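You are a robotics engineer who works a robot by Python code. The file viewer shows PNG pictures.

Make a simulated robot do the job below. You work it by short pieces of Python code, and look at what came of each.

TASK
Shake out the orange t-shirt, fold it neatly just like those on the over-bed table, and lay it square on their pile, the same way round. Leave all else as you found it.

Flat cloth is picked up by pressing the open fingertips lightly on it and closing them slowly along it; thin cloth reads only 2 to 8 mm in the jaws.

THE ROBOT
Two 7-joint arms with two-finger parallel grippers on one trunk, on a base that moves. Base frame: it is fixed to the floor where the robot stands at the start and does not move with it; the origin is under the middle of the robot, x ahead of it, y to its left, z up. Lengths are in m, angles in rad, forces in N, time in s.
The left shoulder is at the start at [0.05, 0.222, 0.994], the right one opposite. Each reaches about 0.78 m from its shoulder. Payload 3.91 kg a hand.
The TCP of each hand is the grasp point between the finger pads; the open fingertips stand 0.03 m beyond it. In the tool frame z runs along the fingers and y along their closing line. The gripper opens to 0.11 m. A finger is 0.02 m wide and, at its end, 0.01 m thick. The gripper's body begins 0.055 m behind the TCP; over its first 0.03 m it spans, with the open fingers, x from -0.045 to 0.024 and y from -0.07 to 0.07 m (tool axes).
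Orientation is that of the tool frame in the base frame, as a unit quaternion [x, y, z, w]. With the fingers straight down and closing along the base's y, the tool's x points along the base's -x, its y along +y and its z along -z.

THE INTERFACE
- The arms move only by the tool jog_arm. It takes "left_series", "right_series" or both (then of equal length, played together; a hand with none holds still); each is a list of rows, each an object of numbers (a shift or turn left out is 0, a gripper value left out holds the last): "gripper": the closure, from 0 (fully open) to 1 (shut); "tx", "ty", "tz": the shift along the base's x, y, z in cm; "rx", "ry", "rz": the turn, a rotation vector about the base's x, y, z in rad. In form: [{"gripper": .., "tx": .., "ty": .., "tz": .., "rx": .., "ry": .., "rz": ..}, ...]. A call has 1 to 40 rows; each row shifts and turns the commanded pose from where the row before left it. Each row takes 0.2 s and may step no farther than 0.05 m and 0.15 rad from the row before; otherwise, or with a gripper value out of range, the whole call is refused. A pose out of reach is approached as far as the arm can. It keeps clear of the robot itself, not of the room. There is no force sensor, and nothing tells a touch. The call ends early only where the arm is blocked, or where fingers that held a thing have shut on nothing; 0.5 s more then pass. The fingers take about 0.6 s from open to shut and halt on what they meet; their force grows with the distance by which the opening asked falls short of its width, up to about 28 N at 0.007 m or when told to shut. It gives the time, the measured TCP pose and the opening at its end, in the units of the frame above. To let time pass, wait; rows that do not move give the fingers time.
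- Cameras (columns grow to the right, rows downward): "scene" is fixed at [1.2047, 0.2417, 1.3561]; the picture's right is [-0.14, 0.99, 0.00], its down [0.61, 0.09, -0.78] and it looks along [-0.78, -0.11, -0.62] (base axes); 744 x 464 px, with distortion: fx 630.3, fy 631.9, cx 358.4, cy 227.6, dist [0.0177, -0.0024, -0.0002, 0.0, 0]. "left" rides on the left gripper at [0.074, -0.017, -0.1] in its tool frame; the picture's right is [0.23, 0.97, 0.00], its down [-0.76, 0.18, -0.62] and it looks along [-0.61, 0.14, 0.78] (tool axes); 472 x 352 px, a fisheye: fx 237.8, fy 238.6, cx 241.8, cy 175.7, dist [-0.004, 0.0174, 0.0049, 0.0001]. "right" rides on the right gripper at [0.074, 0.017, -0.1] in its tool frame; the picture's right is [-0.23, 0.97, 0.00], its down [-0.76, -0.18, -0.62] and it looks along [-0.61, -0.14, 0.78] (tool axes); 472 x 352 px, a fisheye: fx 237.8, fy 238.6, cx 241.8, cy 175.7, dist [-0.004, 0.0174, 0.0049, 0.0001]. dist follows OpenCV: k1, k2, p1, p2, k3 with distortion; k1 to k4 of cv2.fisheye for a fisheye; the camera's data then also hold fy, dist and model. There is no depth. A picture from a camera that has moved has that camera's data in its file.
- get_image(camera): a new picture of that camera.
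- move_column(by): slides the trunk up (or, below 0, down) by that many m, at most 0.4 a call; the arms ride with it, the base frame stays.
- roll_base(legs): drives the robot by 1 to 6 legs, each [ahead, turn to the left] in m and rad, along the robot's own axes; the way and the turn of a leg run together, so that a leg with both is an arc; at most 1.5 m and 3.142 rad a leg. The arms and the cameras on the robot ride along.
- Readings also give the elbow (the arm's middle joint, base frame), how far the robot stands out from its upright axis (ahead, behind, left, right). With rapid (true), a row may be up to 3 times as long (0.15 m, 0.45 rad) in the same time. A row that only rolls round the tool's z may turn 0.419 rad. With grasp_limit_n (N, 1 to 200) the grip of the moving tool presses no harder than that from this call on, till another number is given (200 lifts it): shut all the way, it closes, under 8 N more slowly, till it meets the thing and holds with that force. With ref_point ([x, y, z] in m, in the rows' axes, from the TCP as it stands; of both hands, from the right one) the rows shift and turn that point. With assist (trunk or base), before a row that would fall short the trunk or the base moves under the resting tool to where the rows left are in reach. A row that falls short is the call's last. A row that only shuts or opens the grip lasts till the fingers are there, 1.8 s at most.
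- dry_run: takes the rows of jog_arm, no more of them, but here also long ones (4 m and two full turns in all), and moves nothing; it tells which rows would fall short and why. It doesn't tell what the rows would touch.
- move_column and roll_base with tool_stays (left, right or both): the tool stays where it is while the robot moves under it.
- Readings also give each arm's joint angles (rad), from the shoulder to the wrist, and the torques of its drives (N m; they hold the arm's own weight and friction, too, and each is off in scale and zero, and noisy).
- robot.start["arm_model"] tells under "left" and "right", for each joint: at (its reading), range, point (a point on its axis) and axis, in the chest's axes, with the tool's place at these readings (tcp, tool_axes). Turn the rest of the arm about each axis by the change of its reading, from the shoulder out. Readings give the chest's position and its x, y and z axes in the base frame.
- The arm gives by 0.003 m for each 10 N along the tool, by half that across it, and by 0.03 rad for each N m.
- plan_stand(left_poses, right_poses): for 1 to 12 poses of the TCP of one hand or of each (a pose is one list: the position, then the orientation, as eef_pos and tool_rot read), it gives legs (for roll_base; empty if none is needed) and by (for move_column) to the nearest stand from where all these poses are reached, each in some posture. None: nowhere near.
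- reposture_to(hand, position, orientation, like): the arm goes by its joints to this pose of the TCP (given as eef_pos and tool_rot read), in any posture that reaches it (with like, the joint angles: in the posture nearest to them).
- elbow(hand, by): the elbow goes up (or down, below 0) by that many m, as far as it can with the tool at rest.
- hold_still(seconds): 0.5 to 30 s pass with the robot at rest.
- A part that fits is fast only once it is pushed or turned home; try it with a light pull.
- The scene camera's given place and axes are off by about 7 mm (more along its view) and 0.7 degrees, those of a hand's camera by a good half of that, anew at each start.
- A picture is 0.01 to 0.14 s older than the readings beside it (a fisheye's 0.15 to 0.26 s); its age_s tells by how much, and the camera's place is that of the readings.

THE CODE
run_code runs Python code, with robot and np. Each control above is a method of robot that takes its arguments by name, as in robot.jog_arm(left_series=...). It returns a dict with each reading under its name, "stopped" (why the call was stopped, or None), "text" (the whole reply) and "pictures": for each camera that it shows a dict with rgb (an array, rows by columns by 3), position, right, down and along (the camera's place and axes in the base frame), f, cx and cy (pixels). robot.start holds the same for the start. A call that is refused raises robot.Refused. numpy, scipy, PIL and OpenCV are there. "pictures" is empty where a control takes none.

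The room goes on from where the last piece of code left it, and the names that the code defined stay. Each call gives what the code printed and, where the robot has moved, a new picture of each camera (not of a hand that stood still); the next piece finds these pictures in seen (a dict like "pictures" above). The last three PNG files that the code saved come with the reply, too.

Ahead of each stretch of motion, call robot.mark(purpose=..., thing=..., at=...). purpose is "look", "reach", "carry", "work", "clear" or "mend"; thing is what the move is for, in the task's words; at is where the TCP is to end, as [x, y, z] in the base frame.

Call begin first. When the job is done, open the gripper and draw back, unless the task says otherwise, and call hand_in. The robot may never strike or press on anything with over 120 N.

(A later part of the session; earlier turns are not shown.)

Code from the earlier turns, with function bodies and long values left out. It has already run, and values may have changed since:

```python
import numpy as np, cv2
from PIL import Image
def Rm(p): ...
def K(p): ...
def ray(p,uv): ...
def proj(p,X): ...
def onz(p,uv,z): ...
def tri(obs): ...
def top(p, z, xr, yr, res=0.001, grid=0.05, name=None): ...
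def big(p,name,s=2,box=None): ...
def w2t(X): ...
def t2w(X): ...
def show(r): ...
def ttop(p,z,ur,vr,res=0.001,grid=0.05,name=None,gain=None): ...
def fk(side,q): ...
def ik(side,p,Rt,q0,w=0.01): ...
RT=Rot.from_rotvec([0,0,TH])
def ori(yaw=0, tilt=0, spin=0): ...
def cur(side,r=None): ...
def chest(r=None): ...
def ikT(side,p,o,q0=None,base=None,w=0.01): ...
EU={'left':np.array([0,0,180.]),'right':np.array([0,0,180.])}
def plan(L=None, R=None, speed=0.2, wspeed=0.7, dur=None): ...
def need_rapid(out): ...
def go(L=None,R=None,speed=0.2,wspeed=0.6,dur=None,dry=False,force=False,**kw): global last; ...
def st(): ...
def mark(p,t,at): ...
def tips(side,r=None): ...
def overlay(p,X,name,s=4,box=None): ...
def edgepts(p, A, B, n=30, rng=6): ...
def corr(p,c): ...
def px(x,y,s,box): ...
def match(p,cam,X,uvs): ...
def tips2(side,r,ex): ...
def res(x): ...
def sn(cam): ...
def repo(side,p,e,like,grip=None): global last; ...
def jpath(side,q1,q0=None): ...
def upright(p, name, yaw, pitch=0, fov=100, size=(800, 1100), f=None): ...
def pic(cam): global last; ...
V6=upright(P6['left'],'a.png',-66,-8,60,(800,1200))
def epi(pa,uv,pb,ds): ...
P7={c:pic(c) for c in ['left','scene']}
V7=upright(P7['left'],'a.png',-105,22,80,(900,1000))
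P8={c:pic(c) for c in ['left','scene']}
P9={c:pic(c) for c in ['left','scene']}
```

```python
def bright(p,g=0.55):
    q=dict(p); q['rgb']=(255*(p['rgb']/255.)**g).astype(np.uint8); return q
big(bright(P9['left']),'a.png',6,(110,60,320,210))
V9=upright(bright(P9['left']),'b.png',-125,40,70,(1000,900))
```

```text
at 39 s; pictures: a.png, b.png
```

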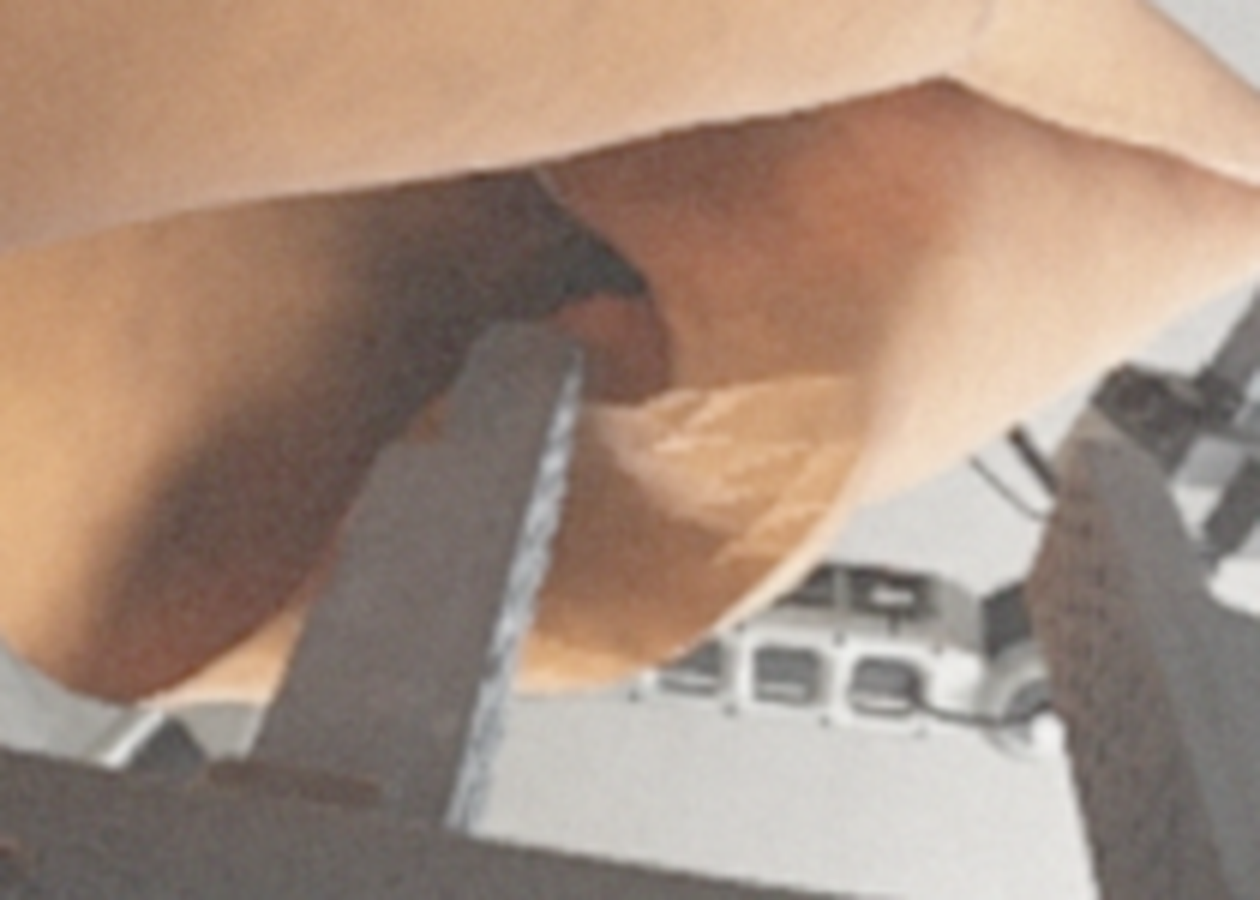

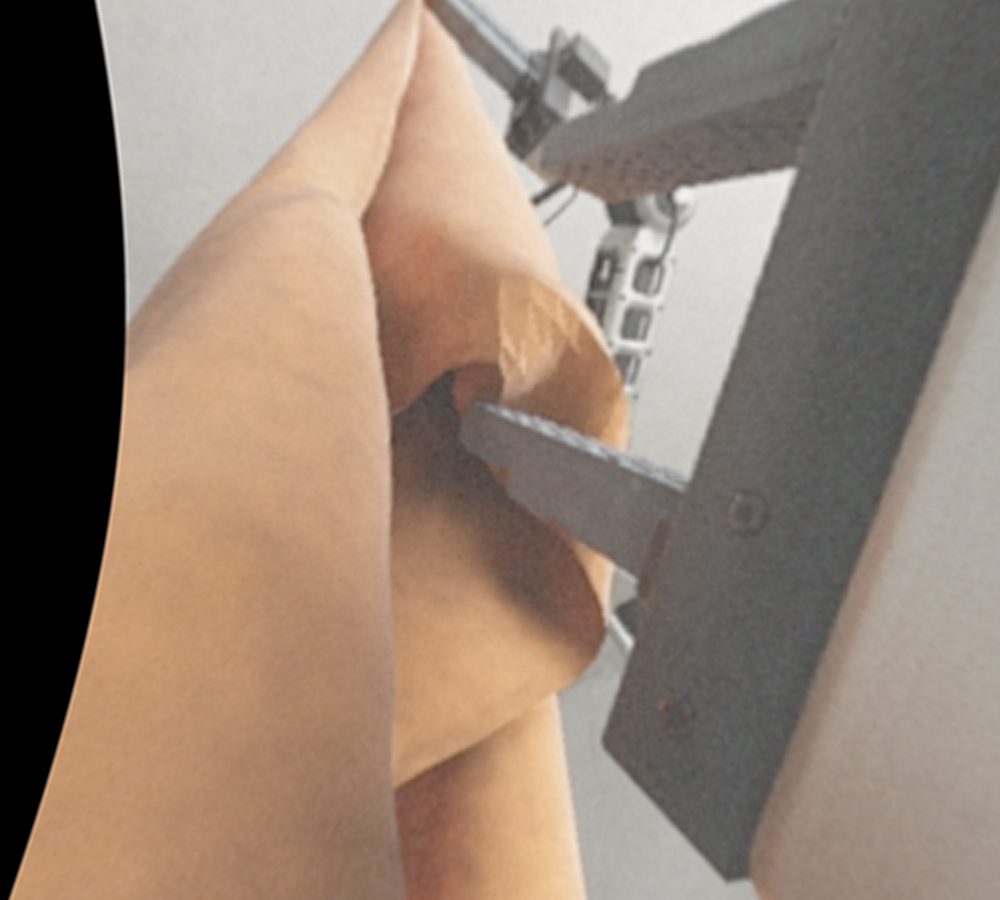

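```python
mark('mend','side edge by the hem corner of the orange t-shirt',[0.29,0.478,1.11])
ok=go(L=[([0.29,0.48,1.108],None,None)],dur=[0.8])
P10={c:pic(c) for c in ['left','scene']}
V10=upright(bright(P10['left']),'b.png',-125,40,70,(1000,900))
```

```text
t 40.6 stopped None | L [0.2901 0.4804 1.1072] 0.0524 | R [0.2793 0.4005 1.5501] 0.0048 | chest [-0.25   0.412  1.144] hd -0.4
  qL [0.644, -0.126, 0.105, 1.166, 2.224, -1.37, -2.794] qR [2.382, 0.105, -1.316, 1.018, -2.276, 1.213, 2.304] oerr [np.float64(0.0), np.float64(0.4)]
at 41 s; pictures: scene, left, b.png
```

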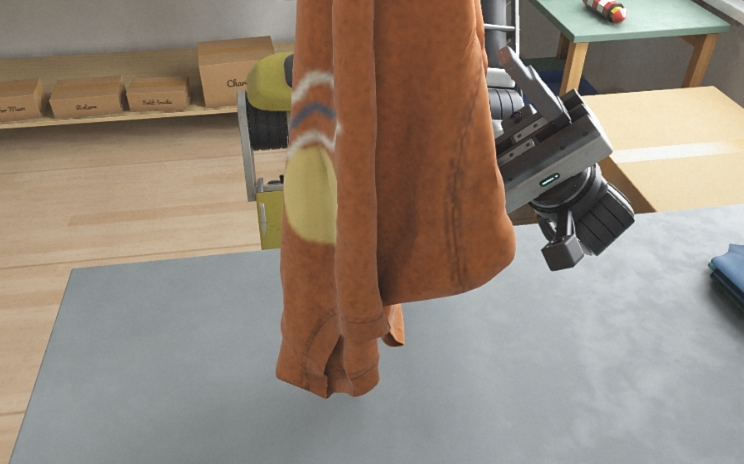

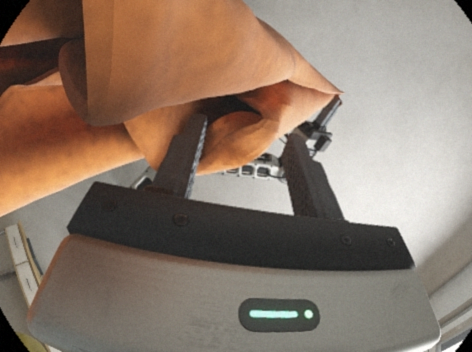

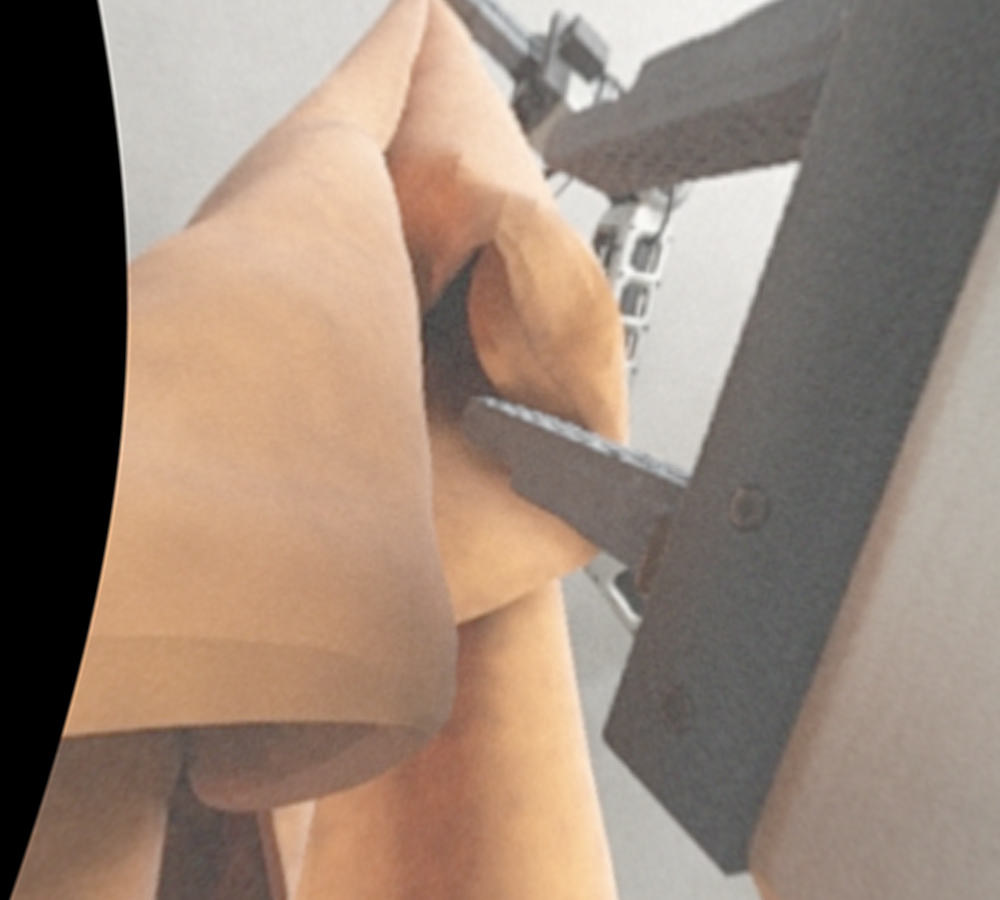

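```python
print(proj(V10,t2w([[0.313,0.468,1.129],[0.30,0.455,1.12],[0.29,0.46,1.115],[0.28,0.45,1.11],[0.25,0.453,1.104]])).round(0))
print(w2t(tips('left')).round(3))
for uv in [(495,240),(470,310),(500,390),(560,330),(622,340)]:
    d=ray(V10,[uv])[0]; print(uv,[w2t(V10['position']+d*t).round(3).tolist() for t in (0.14,0.155,0.17)])
```

```text
[[483. 224.]
 [499. 321.]
 [549. 342.]
 [558. 403.]
 [664. 464.]]
[[0.306 0.479 1.145]
 [0.286 0.481 1.148]
 [0.297 0.44  1.111]
 [0.278 0.442 1.114]]
(495, 240) [[0.31, 0.468, 1.126], [0.305, 0.461, 1.139], [0.301, 0.455, 1.152]]
(470, 310) [[0.308, 0.455, 1.118], [0.303, 0.447, 1.13], [0.298, 0.439, 1.142]]
(500, 390) [[0.295, 0.448, 1.107], [0.289, 0.44, 1.118], [0.283, 0.431, 1.128]]
(560, 330) [[0.29, 0.464, 1.115], [0.284, 0.457, 1.127], [0.277, 0.45, 1.138]]
(622, 340) [[0.279, 0.471, 1.112], [0.272, 0.465, 1.124], [0.264, 0.458, 1.135]]
at 41 s; pictures: none, as the robot has not moved
```

```python
mark('reach','side edge by the hem corner of the orange t-shirt',[0.29,0.478,1.13])
ok=go(L=[([0.29,0.478,1.128],None,0.65),([0.29,0.478,1.131],None,1.0),(None,None,1.0)],dur=[0.6,0.6,0.4])
big(bright(pic('left'),0.7),'a.png',2.5)
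```

```text
t 47.8 stopped None | L [0.2897 0.4775 1.131 ] 0.0034 | R [0.2792 0.4004 1.5501] 0.0048 | chest [-0.25   0.412  1.144] hd -0.4
  qL [0.661, -0.124, 0.08, 1.216, 2.232, -1.311, -2.752] qR [2.381, 0.105, -1.316, 1.018, -2.278, 1.213, 2.304] oerr [np.float64(0.5), np.float64(0.4)]
at 48 s; pictures: scene, left, a.png
```

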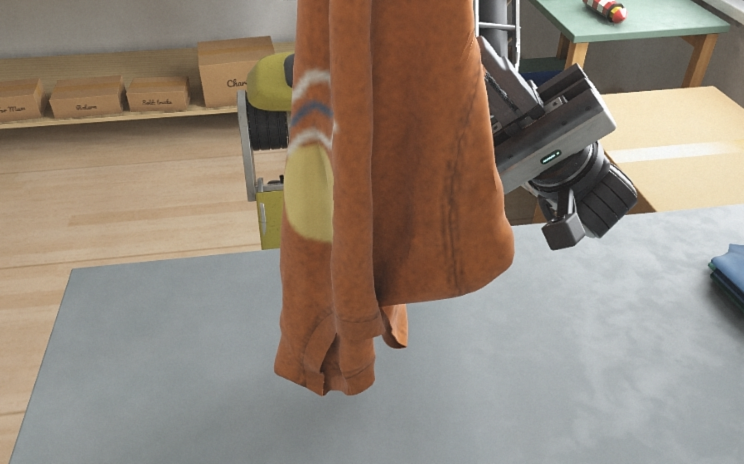

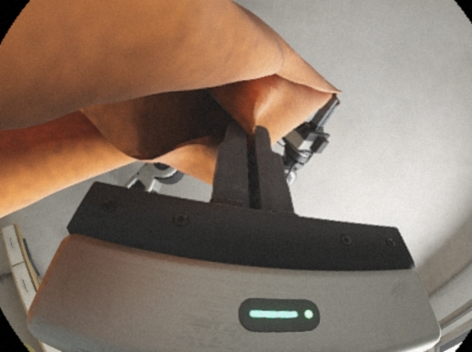

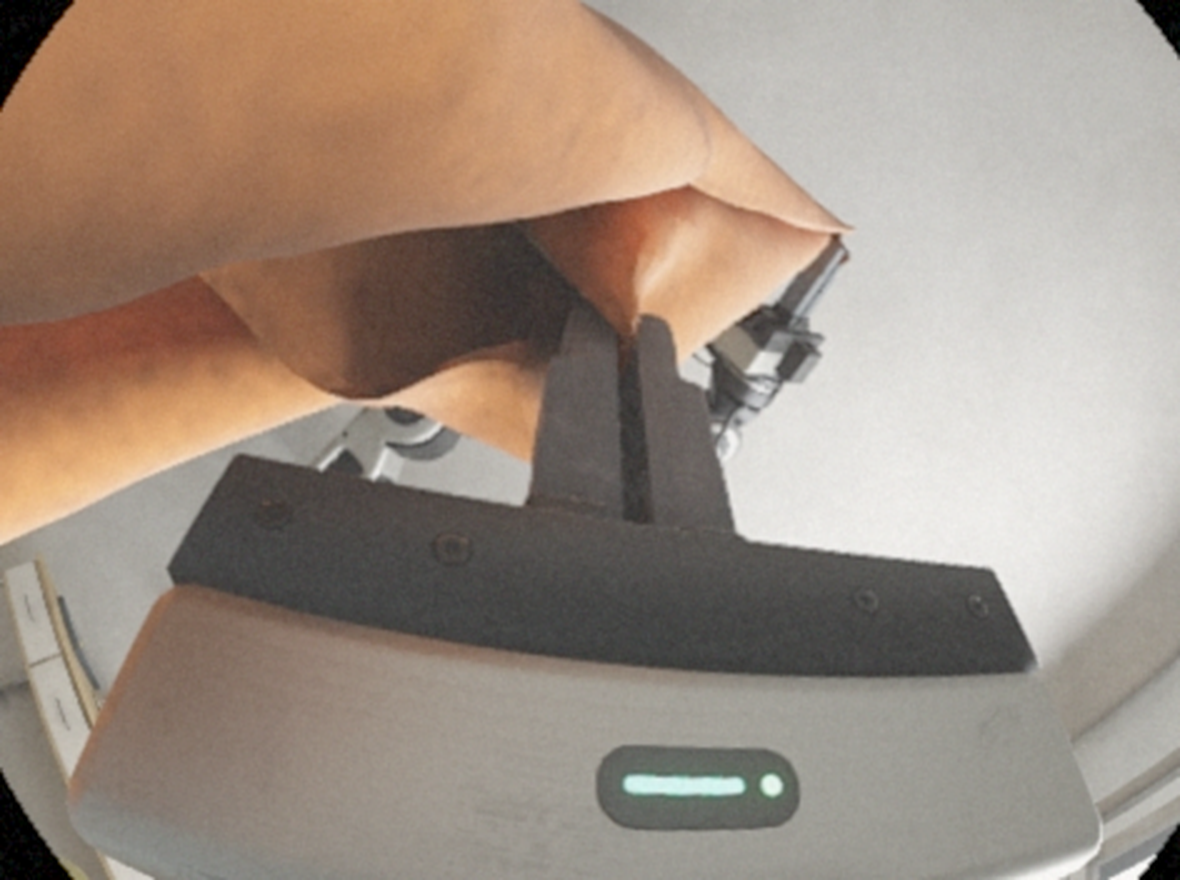

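```python
def ax(e): return ori(*e).apply([0,0,1.])
def tcp(tip,e,d=0.025): return np.array(tip,float)-d*ax(e)
def tip(s,d=0.025): p,o=cur(s); return p+d*o.apply([0,0,1.])
tl,tr0=tip('left'),tip('right'); print(tl,tr0,np.linalg.norm(tl-tr0))
Lw=[];Rw=[]
for k,phi in [(0.33,35),(0.67,64),(1.0,90)]:
    rt=tr0+(np.array([0.31,0.225,1.53])-tr0)*k
    lt=rt+0.40*np.array([0,np.sin(np.radians(phi)),-np.cos(np.radians(phi))])
    el=EU['left']+(np.array([-35,98,115])-EU['left'])*k; er=EU['right']+(np.array([10,92,-80])-EU['right'])*k
    Lw.append((tcp(lt,el),el)); Rw.append((tcp(rt,er),er))
mark('work','orange t-shirt: spread it between the hands',Lw[-1][0])
go(L=Lw,R=Rw,dur=[1.1,1.0,1.1])
P11={c:pic(c) for c in ['left','scene','right']}
```

```text
[0.29117585 0.46097521 1.14971974] [0.30414886 0.40247784 1.55105376] 0.40578224619019504
t 51.5 stopped None | L [0.2891 0.6385 1.5276] 0.0036 | R [0.2851 0.2208 1.5293] 0.0045 | chest [-0.25   0.412  1.145] hd -0.4
  qL [1.838, 0.557, -0.445, 1.223, 1.276, -1.122, -1.152] qR [2.253, 0.634, -1.21, 1.351, -2.08, 1.082, 2.049] oerr [np.float64(0.4), np.float64(0.4)]
at 53 s; pictures: scene, right, left
```

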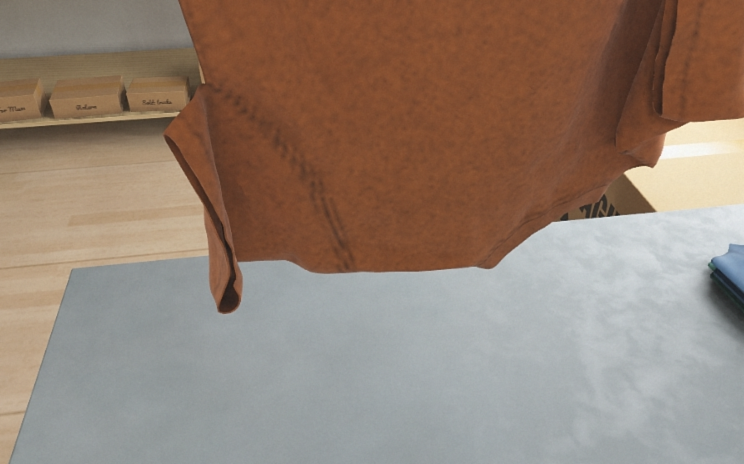

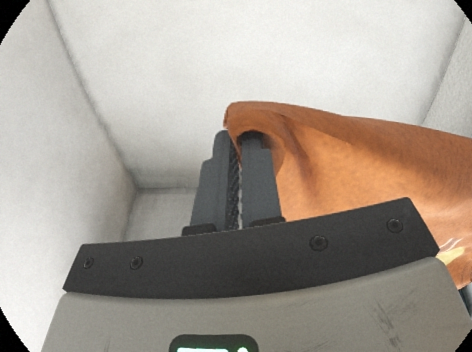

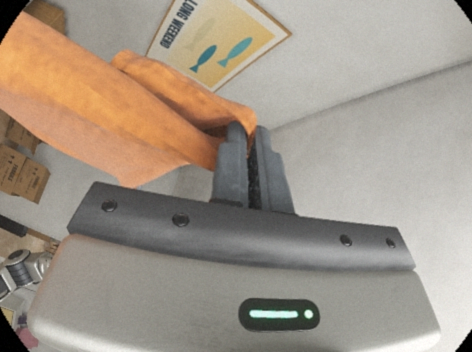

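```python
P12={c:pic(c) for c in ['scene','left','right']}
big(P12['scene'],'a.png',1.5)
big(P12['right'],'b.png',2)
big(P12['left'],'c.png',2)
def onu(p,uv,u):
    c=w2t(p['position']); o=[]
    for d in ray(p,uv):
        d2=w2t(p['position']+d)-c; o.append(c+d2*(u-c[0])/d2[0])
    return np.array(o)
print(onu(P12['scene'],[(205,83),(352,270),(490,267),(655,165),(690,120),(228,312)],0.31).round(3))
```

```text
[[0.31  0.259 1.154]
 [0.31  0.362 0.958]
 [0.31  0.497 0.942]
 [0.31  0.637 1.044]
 [0.31  0.655 1.087]
 [0.31  0.244 0.923]]
at 55 s; pictures: a.png, b.png, c.png
```

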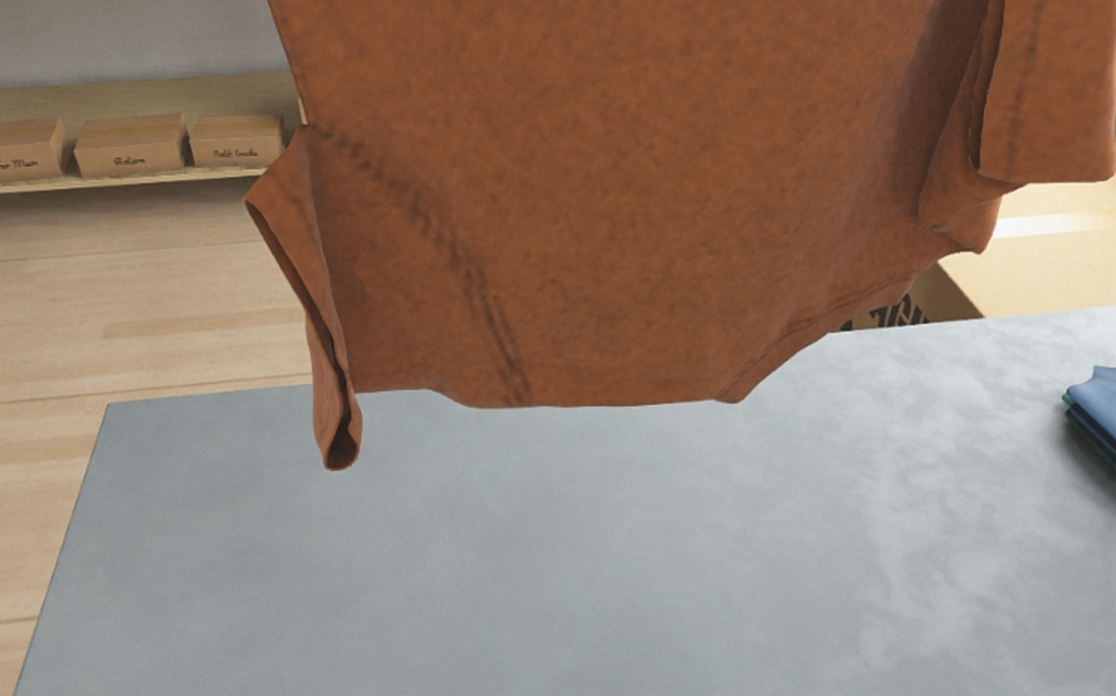

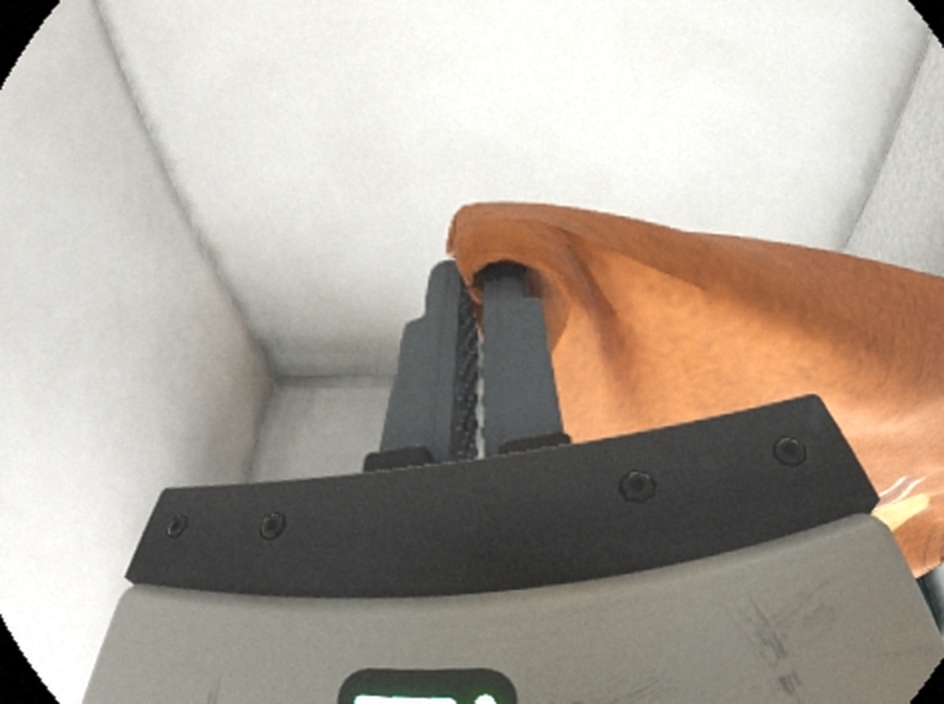

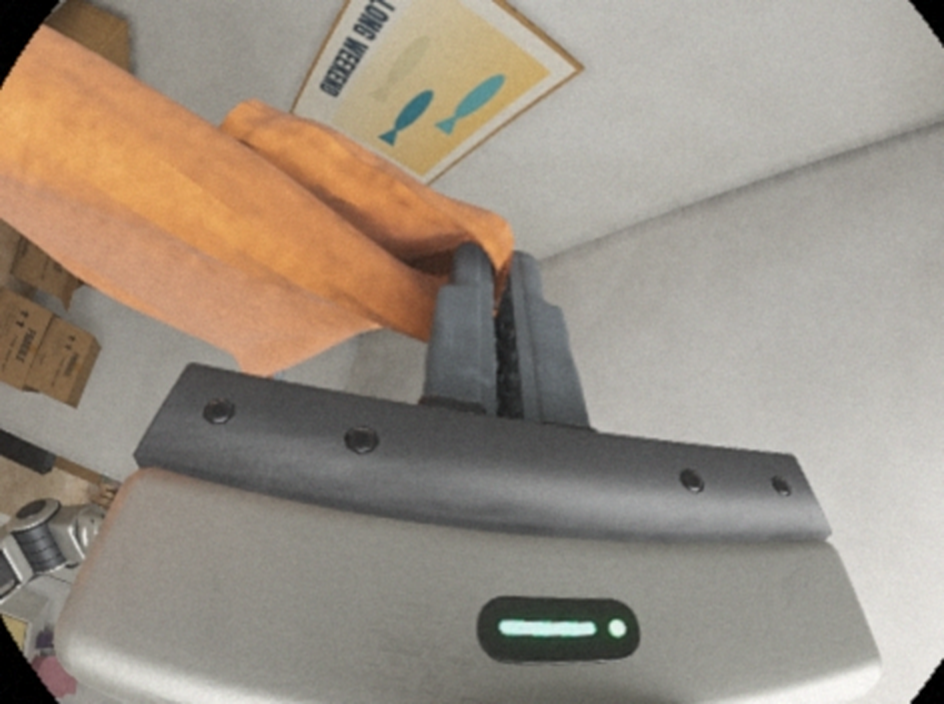

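```python
def rows_raw(seq):
    o=[]
    for du,dv,dz in seq:
        d=RT.apply([du,dv,dz])*100; o.append(dict(tx=float(d[0]),ty=float(d[1]),tz=float(d[2]),gripper=1.0))
    return o
el,er=(-35,92,115),(10,90,-75)
mark('work','orange t-shirt: shake it out',tcp([0.30,0.615,1.40],el))
go(L=[(tcp([0.30,0.615,1.39],el),el)],R=[(tcp([0.30,0.232,1.52],er),er)],dur=[1.0])
seq=[(0.03,0,0.06),(-0.06,0,-0.11),(0.06,0,0.11),(-0.06,0,-0.11),(0.06,0,0.11),(-0.06,0,-0.11),(0.03,0,0.05),(0,0,0)]
rows=rows_raw(seq); print(robot.dry_run(left_series=rows,right_series=rows)['text'])
last=robot.jog_arm(left_series=rows,right_series=rows,rapid=True); st()
last=robot.hold_still(seconds=1.0)
```

```text
t 56.5 stopped None | L [0.28   0.6296 1.3896] 0.0034 | R [0.2752 0.228  1.5196] 0.0045 | chest [-0.25   0.412  1.145] hd -0.4
  qL [1.412, 0.756, -0.387, 1.714, 1.251, -1.061, -0.97] qR [2.267, 0.644, -1.225, 1.403, -2.072, 1.133, 1.998] oerr [np.float64(0.5), np.float64(0.2)]
every row is in reach
t 61.2 stopped None | L [0.2798 0.6296 1.3885] 0.0034 | R [0.2752 0.2273 1.5196] 0.0045 | chest [-0.25   0.412  1.145] hd -0.4
  qL [1.419, 0.771, -0.408, 1.714, 1.267, -1.045, -0.969] qR [2.26, 0.642, -1.215, 1.401, -2.077, 1.138, 1.993] oerr [np.float64(0.3), np.float64(0.2)]
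at 63 s; pictures: scene, right, left
```

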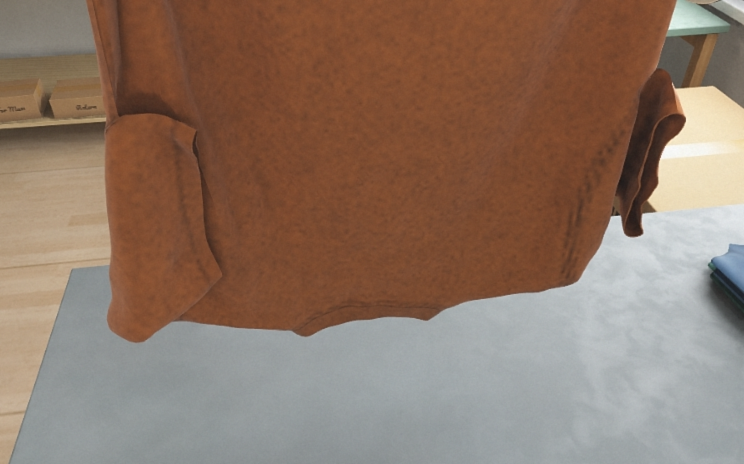

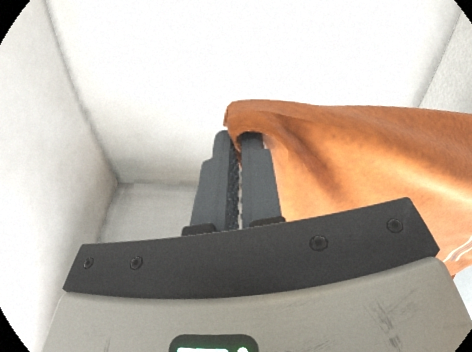

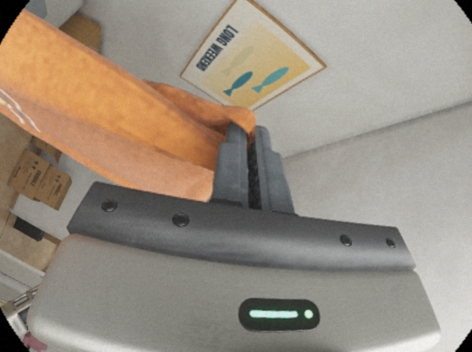

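```python
P13={c:pic(c) for c in ['scene']}
print(onu(P13['scene'],[(303,335),(430,320),(570,284),(640,100),(105,120),(672,5),(88,5)],0.30).round(3))
def laypath(uend=0.0):
    # right tip path; the left tip is 0.13 further along the cloth
    Rt=[[0.50,0.235,1.43],[0.46,0.235,1.27],[0.30,0.235,1.07],[0.13,0.235,0.89],[uend,0.235,0.775]]
    Lt=[[0.50,0.618,1.30],[0.465,0.618,1.14],[0.33,0.618,0.95],[0.22,0.618,0.82],[uend+0.125,0.618,0.775]]
    eR=[(8,95,-70),(8,80,-65),(10,60,-60),(15,40,-60),(20,25,-60)]
    eL=[(-15,92,115),(-15,80,115),(-15,55,115),(-15,35,115),(-15,22,115)]
    return [(tcp(p,e),e) for p,e in zip(Lt,eL)],[(tcp(p,e),e) for p,e in zip(Rt,eR)]
Lw,Rw=laypath()
go(L=Lw,R=Rw,dur=[1.4,0.8,1.1,1.1,1.0],dry=True)
def simpath(side,W,n=4,base=None,q=None,p0=None,e0=None):
    q=np.array(last[side+'_joint angles']) if q is None else q; p0=cur(side)[0] if p0 is None else p0; e0=EU[side].copy() if e0 is None else np.array(e0,float)
    for w in W:
        p1=p0 if w[0] is None else np.array(w[0],float); e1=e0 if len(w)<2 or w[1] is None else np.array(w[1],float)
        for s in np.linspace(0,1,n+1)[1:]:
            q,ep,er,el=ikT(side,p0+(p1-p0)*s,ori(*(e0+(e1-e0)*s)),q,base)
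        print(side,p1.round(3),q,ep,er,el); p0,e0=p1,e1
    return q
simpath('left',Lw); simpath('right',Rw)
```

```text
[[0.3   0.312 0.867]
 [0.3   0.445 0.866]
 [0.3   0.593 0.895]
 [0.3   0.61  1.105]
 [0.3   0.182 1.126]
 [0.3   0.613 1.184]
 [0.3   0.192 1.209]]
rows 27 max step 4.8 0.09 right hand would fall short: row 22, 23, 24, 25, 26, 27 (row 22: joint 4 at its end (1 is at the shoulder); short by 0.007 m and 0.0 rad; the last pose is in reach with the trunk moved by 0.05 m; with assist the robot looks for a place from which the rows are in reach)
left [0.476 0.624 1.299] [ 1.41  0.44 -0.61  1.14  0.72 -0.67 -0.96] 0.0 0.0 [0.075 0.748 1.118]
left [0.441 0.624 1.144] [ 1.07  0.57 -0.61  1.46  0.62 -0.77 -0.81] 0.0 0.0 [0.035 0.784 1.036]
left [0.31  0.623 0.964] [ 0.67  0.81 -0.65  1.93  0.61 -1.06 -0.59] 0.0 0.0 [-0.052  0.84   0.987]
left [0.206 0.622 0.84 ] [ 0.45  0.89 -0.75  2.06  0.59 -1.19 -0.49] 0.0 0.0 [-0.1    0.856  0.972]
left [0.116 0.62  0.798] [ 0.32  0.96 -0.82  2.21  0.61 -1.33 -0.4 ] 0.0 0.0 [-0.128  0.869  0.975]
right [0.475 0.232 1.428] [ 1.98  0.34 -1.34  0.77 -2.24  0.55  1.81] 0.0 0.0 [0.059 0.108 1.264]
right [0.436 0.232 1.274] [ 1.82  0.63 -1.42  1.36 -2.37  0.8   2.02] 0.0 0.0 [0.042 0.031 1.211]
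right [0.279 0.231 1.082] [ 1.65  0.99 -1.54  2.13 -2.42  1.08  2.23] 0.0 0.0 [-0.023 -0.049  1.159]
right [0.114 0.231 0.909] [ 1.34  1.14 -1.76  2.46 -2.59  1.13  2.34] 0.0124 0.03 [-0.066 -0.074  1.109]
right [-0.01   0.231  0.798] [ 0.14  1.08 -1.02  2.46 -2.81  1.24  1.97] 0.0199 0.06 [-0.17  -0.065  0.993]
at 67 s; pictures: scene
```

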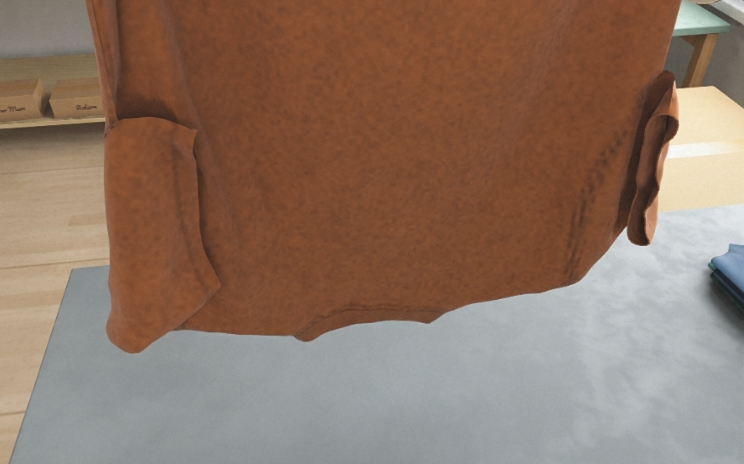

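```python
import time
def chain(ts,path,Lc=0.655,N=26,drag=0.0,mu=0.5,T=None,dt=0.002,rec=0.1):
    # path: (n,2) u,z of grip at times ts; batch over drag
    drag=np.atleast_1d(drag)[:,None,None]; B=len(drag); l=Lc/N
    X=np.zeros((B,N+1,2)); X[...,0]=path[0,0]; X[...,1]=path[0,1]-l*np.arange(N+1); Vv=np.zeros_like(X)
    T=T or ts[-1]+0.3; out=[]; h=np.array([np.interp(np.arange(0,T,dt),ts,path[:,k]) for k in (0,1)]).T
    hs=h[0].copy(); kb=9.81*0.035**3/l**4
    for i in range(len(h)):
        hs+=(h[i]-hs)*dt/0.08
        A=np.zeros_like(X); A[...,1]=-9.81
        c=X[:,2:]-2*X[:,1:-1]+X[:,:-2]; A[:,2:]-=kb*c; A[:,:-2]-=kb*c; A[:,1:-1]+=2*kb*c
        t=np.gradient(X,axis=1); t/=np.linalg.norm(t,axis=2,keepdims=True)+1e-9; vn=Vv-(Vv*t).sum(2,keepdims=True)*t
        A-=drag*vn*np.linalg.norm(vn,axis=2,keepdims=True)+0.3*Vv
        Y=X+dt*(Vv+dt*A); Y[:,0]=hs
        for it in range(12):
            for o in (0,1):
                a=Y[:,o:-1:2]; b=Y[:,o+1::2]; d=b-a; n=np.linalg.norm(d,axis=2,keepdims=True); cr=d*(1-l/n)*0.5
                a+=cr; b-=cr; Y[:,0]=hs
        pen=(0.742-Y[...,1]); m=(pen>0)&(pen<0.01)&(Y[...,0]>0)&(Y[...,0]<0.7); pen=np.where(m,pen,0)
        du=Y[...,0]-X[...,0]; Y[...,0]-=np.sign(du)*np.minimum(np.abs(du),mu*pen); Y[...,1]+=pen
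        Vv=(Y-X)/dt; X=Y
        if i%int(rec/dt)==0: out.append(X.copy())
    return np.array(out)
def draw(O,name):
    im=np.full((520*1,O.shape[1]*500,3),255,np.uint8)
    for b in range(O.shape[1]):
        f=lambda p:(int((p[0]+0.15)*480)+500*b,int((1.7-p[1])*500))
        cv2.line(im,f((0,0.74)),f((0.7,0.74)),(0,0,0),1)
        for k,X in enumerate(O[::2,b]):
            col=tuple(int(c) for c in cv2.applyColorMap(np.array([[int(255*k*2/len(O))]],np.uint8),cv2.COLORMAP_JET)[0,0][::-1])
            cv2.polylines(im,[np.array([f(p) for p in X])],False,col,1,cv2.LINE_AA)
    Image.fromarray(im).save(name)
key=np.array([[0,0.30,1.52],[0.2,0.28,1.52],[0.4,0.24,1.51],[0.6,0.22,1.50],[0.8,0.28,1.49],[1.0,0.38,1.48],[1.2,0.47,1.45],[1.4,0.50,1.38],[1.6,0.49,1.29],[1.8,0.45,1.21],[2.0,0.40,1.15],[2.2,0.35,1.10],[2.8,0.22,0.98],[3.6,0.08,0.85],[4.2,-0.015,0.775]])
t0=time.time(); O=chain(key[:,0],key[:,1:],drag=[0,0.7,2.0]); print(time.time()-t0)
print(O[:,:,-1,0].max(0),O[-1,:,-1]); draw(O,'a.png')
```

```text
0.756645917892456
[0.63284448 0.5696402  0.4980743 ] [[0.53256321 0.742     ]
 [0.48409419 0.742     ]
 [0.38223821 0.742     ]]
at 67 s; pictures: a.png
```

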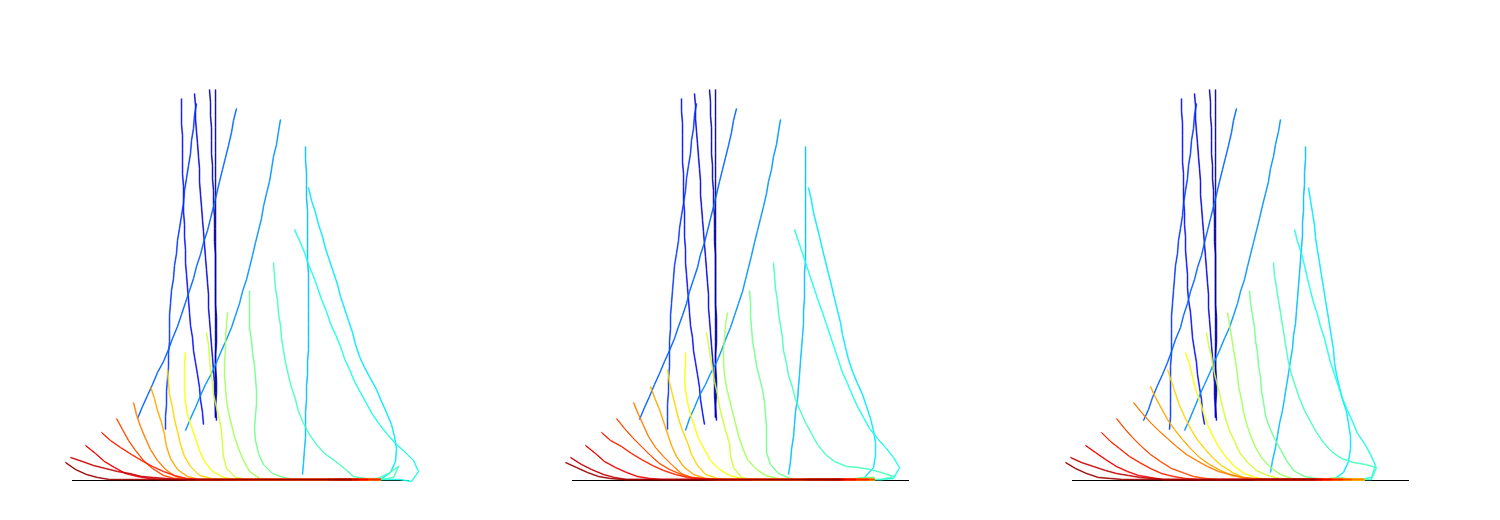

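```python
def mk(u0,u1,z0=1.52,hold=0.2,tf=0.8,vz=0.45):
    k=[[0,u0,z0]]
    for t in np.arange(0.2,tf+0.01,0.2): k.append([t,u0+(u1-u0)*(1-np.cos(np.pi*t/tf))/2,z0-0.04*t/tf])
    t=tf+hold; z=z0-0.04-0.02*hold/0.2
    if hold>0: k.append([t,u1,z])
    k+=[[t+0.2,u1,z-vz*0.2],[t+0.4,u1-0.03,z-vz*0.4],[t+0.6,u1-0.08,z-vz*0.4-0.07],[t+1.6,0.24,0.98],[t+2.4,0.08,0.85],[t+3.0,-0.015,0.775]]
    return np.array(k)
for u0,u1 in [(0.3,0.52),(0.34,0.56),(0.36,0.60)]:
  for tf in (0.6,0.8):
    for hold in (0,0.2,0.4):
        key=mk(u0,u1,hold=hold,tf=tf); O=chain(key[:,0],key[:,1:],drag=[0,0.7,2.4])
        print(u0,u1,tf,hold,O[:,:,-1,0].max(0).round(2),O[-1,:,-1,0].round(3),O[-1,:,:,0].max(1).round(3))
for uu in (-0.015,-0.055,-0.08):
  for e in [(20,0,-60),(20,-20,-60)]:
    print(uu,e); go(R=[(tcp([0.3,0.25,1.07],(10,55,-60)),(10,55,-60)),(tcp([0.13,0.25,0.86],(10,10,-60)),(10,10,-60)),(tcp([uu,0.25,0.77],e),e)],dry=True)
```

```text
0.3 0.52 0.6 0 [0.74 0.67 0.56] [0.183 0.433 0.483] [0.41  0.534 0.559]
0.3 0.52 0.6 0.2 [0.76 0.73 0.68] [0.432 0.433 0.635] [0.533 0.534 0.635]
0.3 0.52 0.6 0.4 [0.75 0.72 0.67] [0.633 0.636 0.633] [0.633 0.636 0.633]
0.3 0.52 0.8 0 [0.71 0.69 0.63] [0.28  0.636 0.534] [0.457 0.636 0.584]
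0.3 0.52 0.8 0.2 [0.72 0.7  0.65] [0.485 0.634 0.633] [0.561 0.634 0.633]
0.3 0.52 0.8 0.4 [0.71 0.68 0.65] [0.606 0.616 0.617] [0.606 0.616 0.617]
0.34 0.56 0.6 0 [0.78 0.69 0.6 ] [0.568 0.382 0.483] [0.568 0.508 0.558]
0.34 0.56 0.6 0.2 [0.8  0.77 0.73] [0.281 0.282 0.624] [0.458 0.458 0.624]
0.34 0.56 0.6 0.4 [0.79 0.76 0.71] [0.634 0.633 0.634] [0.634 0.633 0.634]
0.34 0.56 0.8 0 [0.75 0.73 0.67] [0.602 0.567 0.533] [0.602 0.568 0.583]
0.34 0.56 0.8 0.2 [0.76 0.74 0.69] [0.282 0.382 0.633] [0.458 0.508 0.633]
0.34 0.56 0.8 0.4 [0.75 0.72 0.69] [0.634 0.633 0.633] [0.634 0.633 0.633]
0.36 0.6 0.6 0 [0.84 0.8  0.64] [0.497 0.479 0.485] [0.517 0.512 0.561]
0.36 0.6 0.6 0.2 [0.86 0.82 0.76] [0.528 0.523 0.545] [0.528 0.54  0.548]
0.36 0.6 0.6 0.4 [0.85 0.81 0.76] [0.558 0.575 0.62 ] [0.566 0.575 0.62 ]
0.36 0.6 0.8 0 [0.81 0.78 0.73] [0.565 0.533 0.555] [0.565 0.541 0.555]
0.36 0.6 0.8 0.2 [0.82 0.79 0.74] [0.332 0.59  0.592] [0.483 0.59  0.592]
0.36 0.6 0.8 0.4 [0.8  0.78 0.73] [0.385 0.383 0.382] [0.51  0.509 0.508]
-0.015 (20, 0, -60)
rows 22 max step 4.8 0.14 every row is in reach
-0.015 (20, -20, -60)
rows 23 max step 4.6 0.14 every row is in reach
-0.055 (20, 0, -60)
rows 23 max step 4.8 0.14 every row is in reach
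-0.055 (20, -20, -60)
rows 23 max step 4.7 0.13 every row is in reach
-0.08 (20, 0, -60)
rows 24 max step 4.7 0.14 right hand would fall short: row 23, 24 (row 23: joint 4 at its end (1 is at the shoulder); short by 0.008 m and 0.0 rad; the last pose is in reach with the trunk moved by 0.05 m; with assist the robot looks for a place from which the rows are in reach)
-0.08 (20, -20, -60)
rows 23 max step 4.9 0.13 every row is in reach
at 68 s; pictures: scene
```

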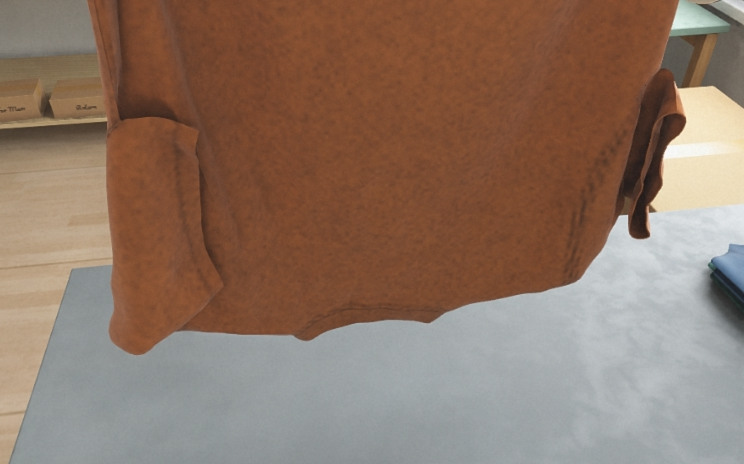

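```python
mark('work','orange t-shirt: lay it out flat, face down',[-0.015,0.25,0.785])
last=robot.roll_base(legs=[[0.04,0.007]],tool_stays='both'); st()
tR,tL=tip('right'),tip('left'); print(tR,tL)
key=np.array([[0,0.30,1.52],[0.2,0.345,1.51],[0.4,0.445,1.495],[0.6,0.52,1.483],[0.8,0.53,1.472],[1.0,0.53,1.455],[1.2,0.53,1.41],[1.4,0.525,1.33],[1.6,0.495,1.245],[1.8,0.45,1.18],[2.8,0.25,0.985],[3.6,0.095,0.85],[4.4,-0.015,0.76]])
O=chain(key[:,0],key[:,1:],drag=[0,0.7,2.4]); print(O[:,:,-1,0].max(0).round(2),O[-1,:,-1,0].round(3)); draw(O,'a.png')
ang=np.array([0,0,0,0,0,5,10,13,13,14,28,55,88.])
Lw=[];Rw=[]
for (t,u,z),a in list(zip(key,ang))[1:]:
    k=min(t/1.2,1); vR=tR[1]+0.025*k; vL=tL[1]+0.025*k
    f=np.clip((t-1.2)/3.2,0,1)
    eR=(10+10*f,np.interp(t,[0,0.8,1.2,1.8,2.8,3.6,4.4],[90,97,95,78,45,15,0]),-75+15*f)
    eL=(-35+20*k,np.interp(t,[0,1.2,1.8,2.8,3.6,4.4],[92,90,72,42,22,12]),115)
    Rw.append((tcp([u,vR,z],eR),eR)); Lw.append((tcp([u+0.13*np.sin(np.radians(a)),vL,max(z-0.13*np.cos(np.radians(a)),0.76)],eL),eL))
DUR=np.diff(key[:,0])
go(L=Lw,R=Rw,dur=DUR,dry=True)
simpath('left',Lw,2); simpath('right',Rw,2)
```

```text
t 69.3 stopped None | L [0.2791 0.6299 1.3882] 0.0034 | R [0.274  0.2281 1.52  ] 0.0045 | chest [-0.211  0.412  1.145] hd 0.4
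  qL [1.395, 0.836, -0.368, 1.854, 1.278, -1.084, -0.867] qR [2.314, 0.71, -1.213, 1.538, -2.047, 1.22, 2.059] oerr [np.float64(0.5), np.float64(0.3)]
[0.29862851 0.23236945 1.52009164] [0.29963299 0.61568633 1.38917868]
[0.76 0.73 0.67] [0.602 0.624 0.627]
rows 22 max step 10.1 0.15 every row is in reach
left [0.324 0.633 1.379] [ 1.4   0.78 -0.43  1.74  1.2  -1.04 -0.92] 0.0 0.0 [0.056 0.838 1.127]
left [0.423 0.636 1.364] [ 1.46  0.61 -0.52  1.37  1.14 -0.9  -1.13] 0.0 0.0 [0.088 0.797 1.136]
left [0.497 0.639 1.353] [ 1.56  0.44 -0.56  0.99  1.15 -0.77 -1.35] 0.0 0.0 [0.111 0.754 1.158]
left [0.507 0.642 1.342] [ 1.54  0.44 -0.58  0.99  1.06 -0.74 -1.28] 0.0 0.0 [0.113 0.751 1.154]
left [0.518 0.644 1.325] [ 1.52  0.43 -0.6   0.99  0.96 -0.7  -1.2 ] 0.0 0.0 [0.114 0.748 1.147]
left [0.528 0.647 1.282] [ 1.42  0.44 -0.61  1.04  0.83 -0.64 -1.09] 0.0 0.0 [0.112 0.75  1.12 ]
left [0.53  0.647 1.206] [ 1.29  0.47 -0.63  1.11  0.81 -0.65 -1.06] 0.0 0.0 [0.103 0.76  1.087]
left [0.501 0.647 1.124] [ 1.09  0.56 -0.63  1.32  0.73 -0.7  -0.94] 0.0 0.0 [0.075 0.783 1.041]
left [0.458 0.647 1.062] [ 0.92  0.65 -0.62  1.53  0.67 -0.78 -0.83] 0.0 0.0 [0.042 0.806 1.011]
left [0.295 0.645 0.889] [ 0.55  0.9  -0.7   1.98  0.68 -1.11 -0.59] 0.0 0.0 [-0.047  0.861  0.988]
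left [0.192 0.643 0.799] [ 0.4   0.95 -0.81  2.07  0.71 -1.27 -0.51] 0.0 0.0 [-0.077  0.869  0.981]
left [0.11  0.642 0.784] [ 0.3   1.03 -0.85  2.24  0.73 -1.38 -0.4 ] 0.0 0.0 [-0.101  0.883  0.992]
right [0.32  0.232 1.509] [ 2.24  0.67 -1.24  1.46 -2.12  1.1   2.05] 0.0 0.0 [0.028 0.021 1.303]
right [0.42  0.236 1.493] [ 2.13  0.5  -1.29  1.11 -2.17  0.84  1.94] 0.0 0.0 [0.065 0.064 1.294]
right [0.495 0.241 1.481] [ 2.07  0.28 -1.27  0.65 -2.08  0.61  1.69] 0.0 0.0 [0.092 0.127 1.291]
right [0.506 0.245 1.469] [ 2.04  0.27 -1.28  0.66 -2.14  0.54  1.74] 0.0 0.0 [0.097 0.129 1.282]
right [0.506 0.249 1.452] [ 2.01  0.31 -1.3   0.74 -2.2   0.57  1.83] 0.0 0.0 [0.099 0.119 1.274]
right [0.505 0.253 1.408] [ 1.93  0.39 -1.3   0.94 -2.37  0.59  2.02] 0.0 0.0 [0.102 0.094 1.248]
right [0.5   0.253 1.33 ] [ 1.81  0.51 -1.32  1.17 -2.45  0.66  2.12] 0.0 0.0 [0.1   0.063 1.215]
right [0.471 0.253 1.248] [ 1.69  0.65 -1.34  1.46 -2.54  0.76  2.25] 0.0 0.0 [0.087 0.026 1.179]
right [0.426 0.252 1.185] [ 1.61  0.77 -1.37  1.72 -2.58  0.86  2.32] 0.0 0.0 [ 0.066 -0.003  1.159]
right [0.233 0.253 1.003] [ 1.51  1.03 -1.54  2.34 -2.32  1.21  2.36] 0.0 0.0 [ 0.009 -0.055  1.136]
right [0.089 0.255 0.874] [ 1.33  0.96 -1.74  2.46 -2.18  1.38  2.38] 0.004 0.015 [ 0.02  -0.042  1.098]
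right [-0.015  0.257  0.785] [ 1.07  0.86 -1.94  2.46 -2.37  1.4   2.44] 0.0 0.0 [ 0.02  -0.022  1.038]
at 71 s; pictures: scene, a.png
```

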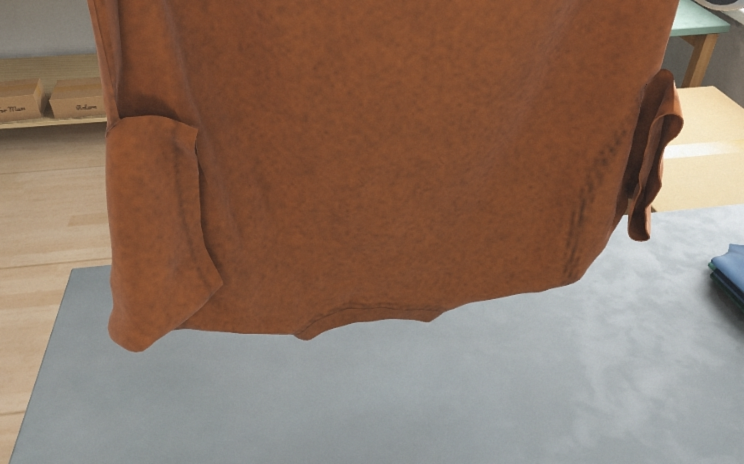

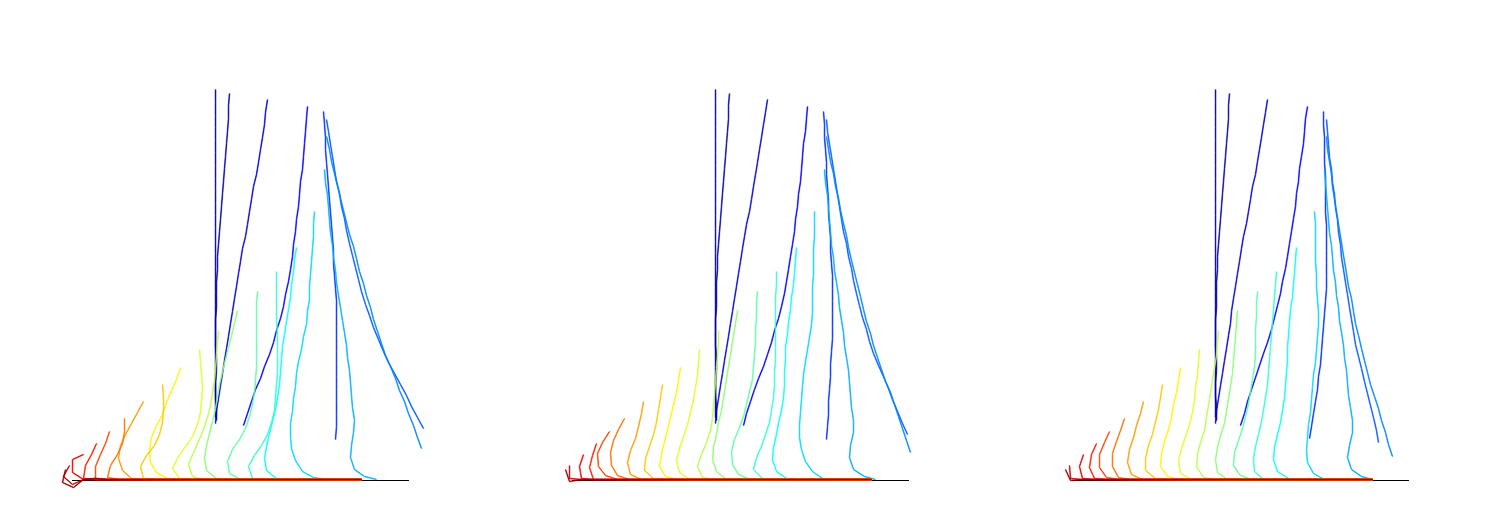

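```python
key=np.array([[0,0.30,1.52],[0.2,0.345,1.51],[0.4,0.445,1.495],[0.6,0.52,1.483],[0.8,0.53,1.468],[1.0,0.53,1.435],[1.2,0.53,1.37],[1.4,0.515,1.29],[1.6,0.47,1.225],[1.8,0.42,1.175],[2.8,0.195,0.985],[3.6,0.065,0.85],[4.4,-0.02,0.76]])
for sc in (1.0,1.15):
    O=chain(key[:,0]*sc,key[:,1:],drag=[0,0.7,2.4]); print(O[:,:,-1,0].max(0).round(2),O[-1,:,-1,0].round(3)); draw(O,f'a{sc}.png')
O=chain(key[:,0],key[:,1:],drag=[0.7,2.4])
for t in key[:,0]:
    X=O[int(round(t/0.1))]; d=X[:,5]-X[:,0]; print(t,np.degrees(np.arctan2(d[:,0],-d[:,1])).round(0))
```

```text
[0.76 0.73 0.67] [0.634 0.634 0.634]
[0.73 0.7  0.66] [0.586 0.607 0.621]
0.0 [0. 0.]
0.2 [-4. -4.]
0.4 [ -9. -10.]
0.6 [-6. -7.]
0.8 [3. 1.]
1.0 [9. 6.]
1.2 [11.  8.]
1.4 [6. 5.]
1.6 [-2.  2.]
1.8 [ 1. -1.]
2.8 [9. 3.]
3.6 [30. 26.]
4.4 [78. 78.]
at 71 s; pictures: a1.0.png, a1.15.png
```

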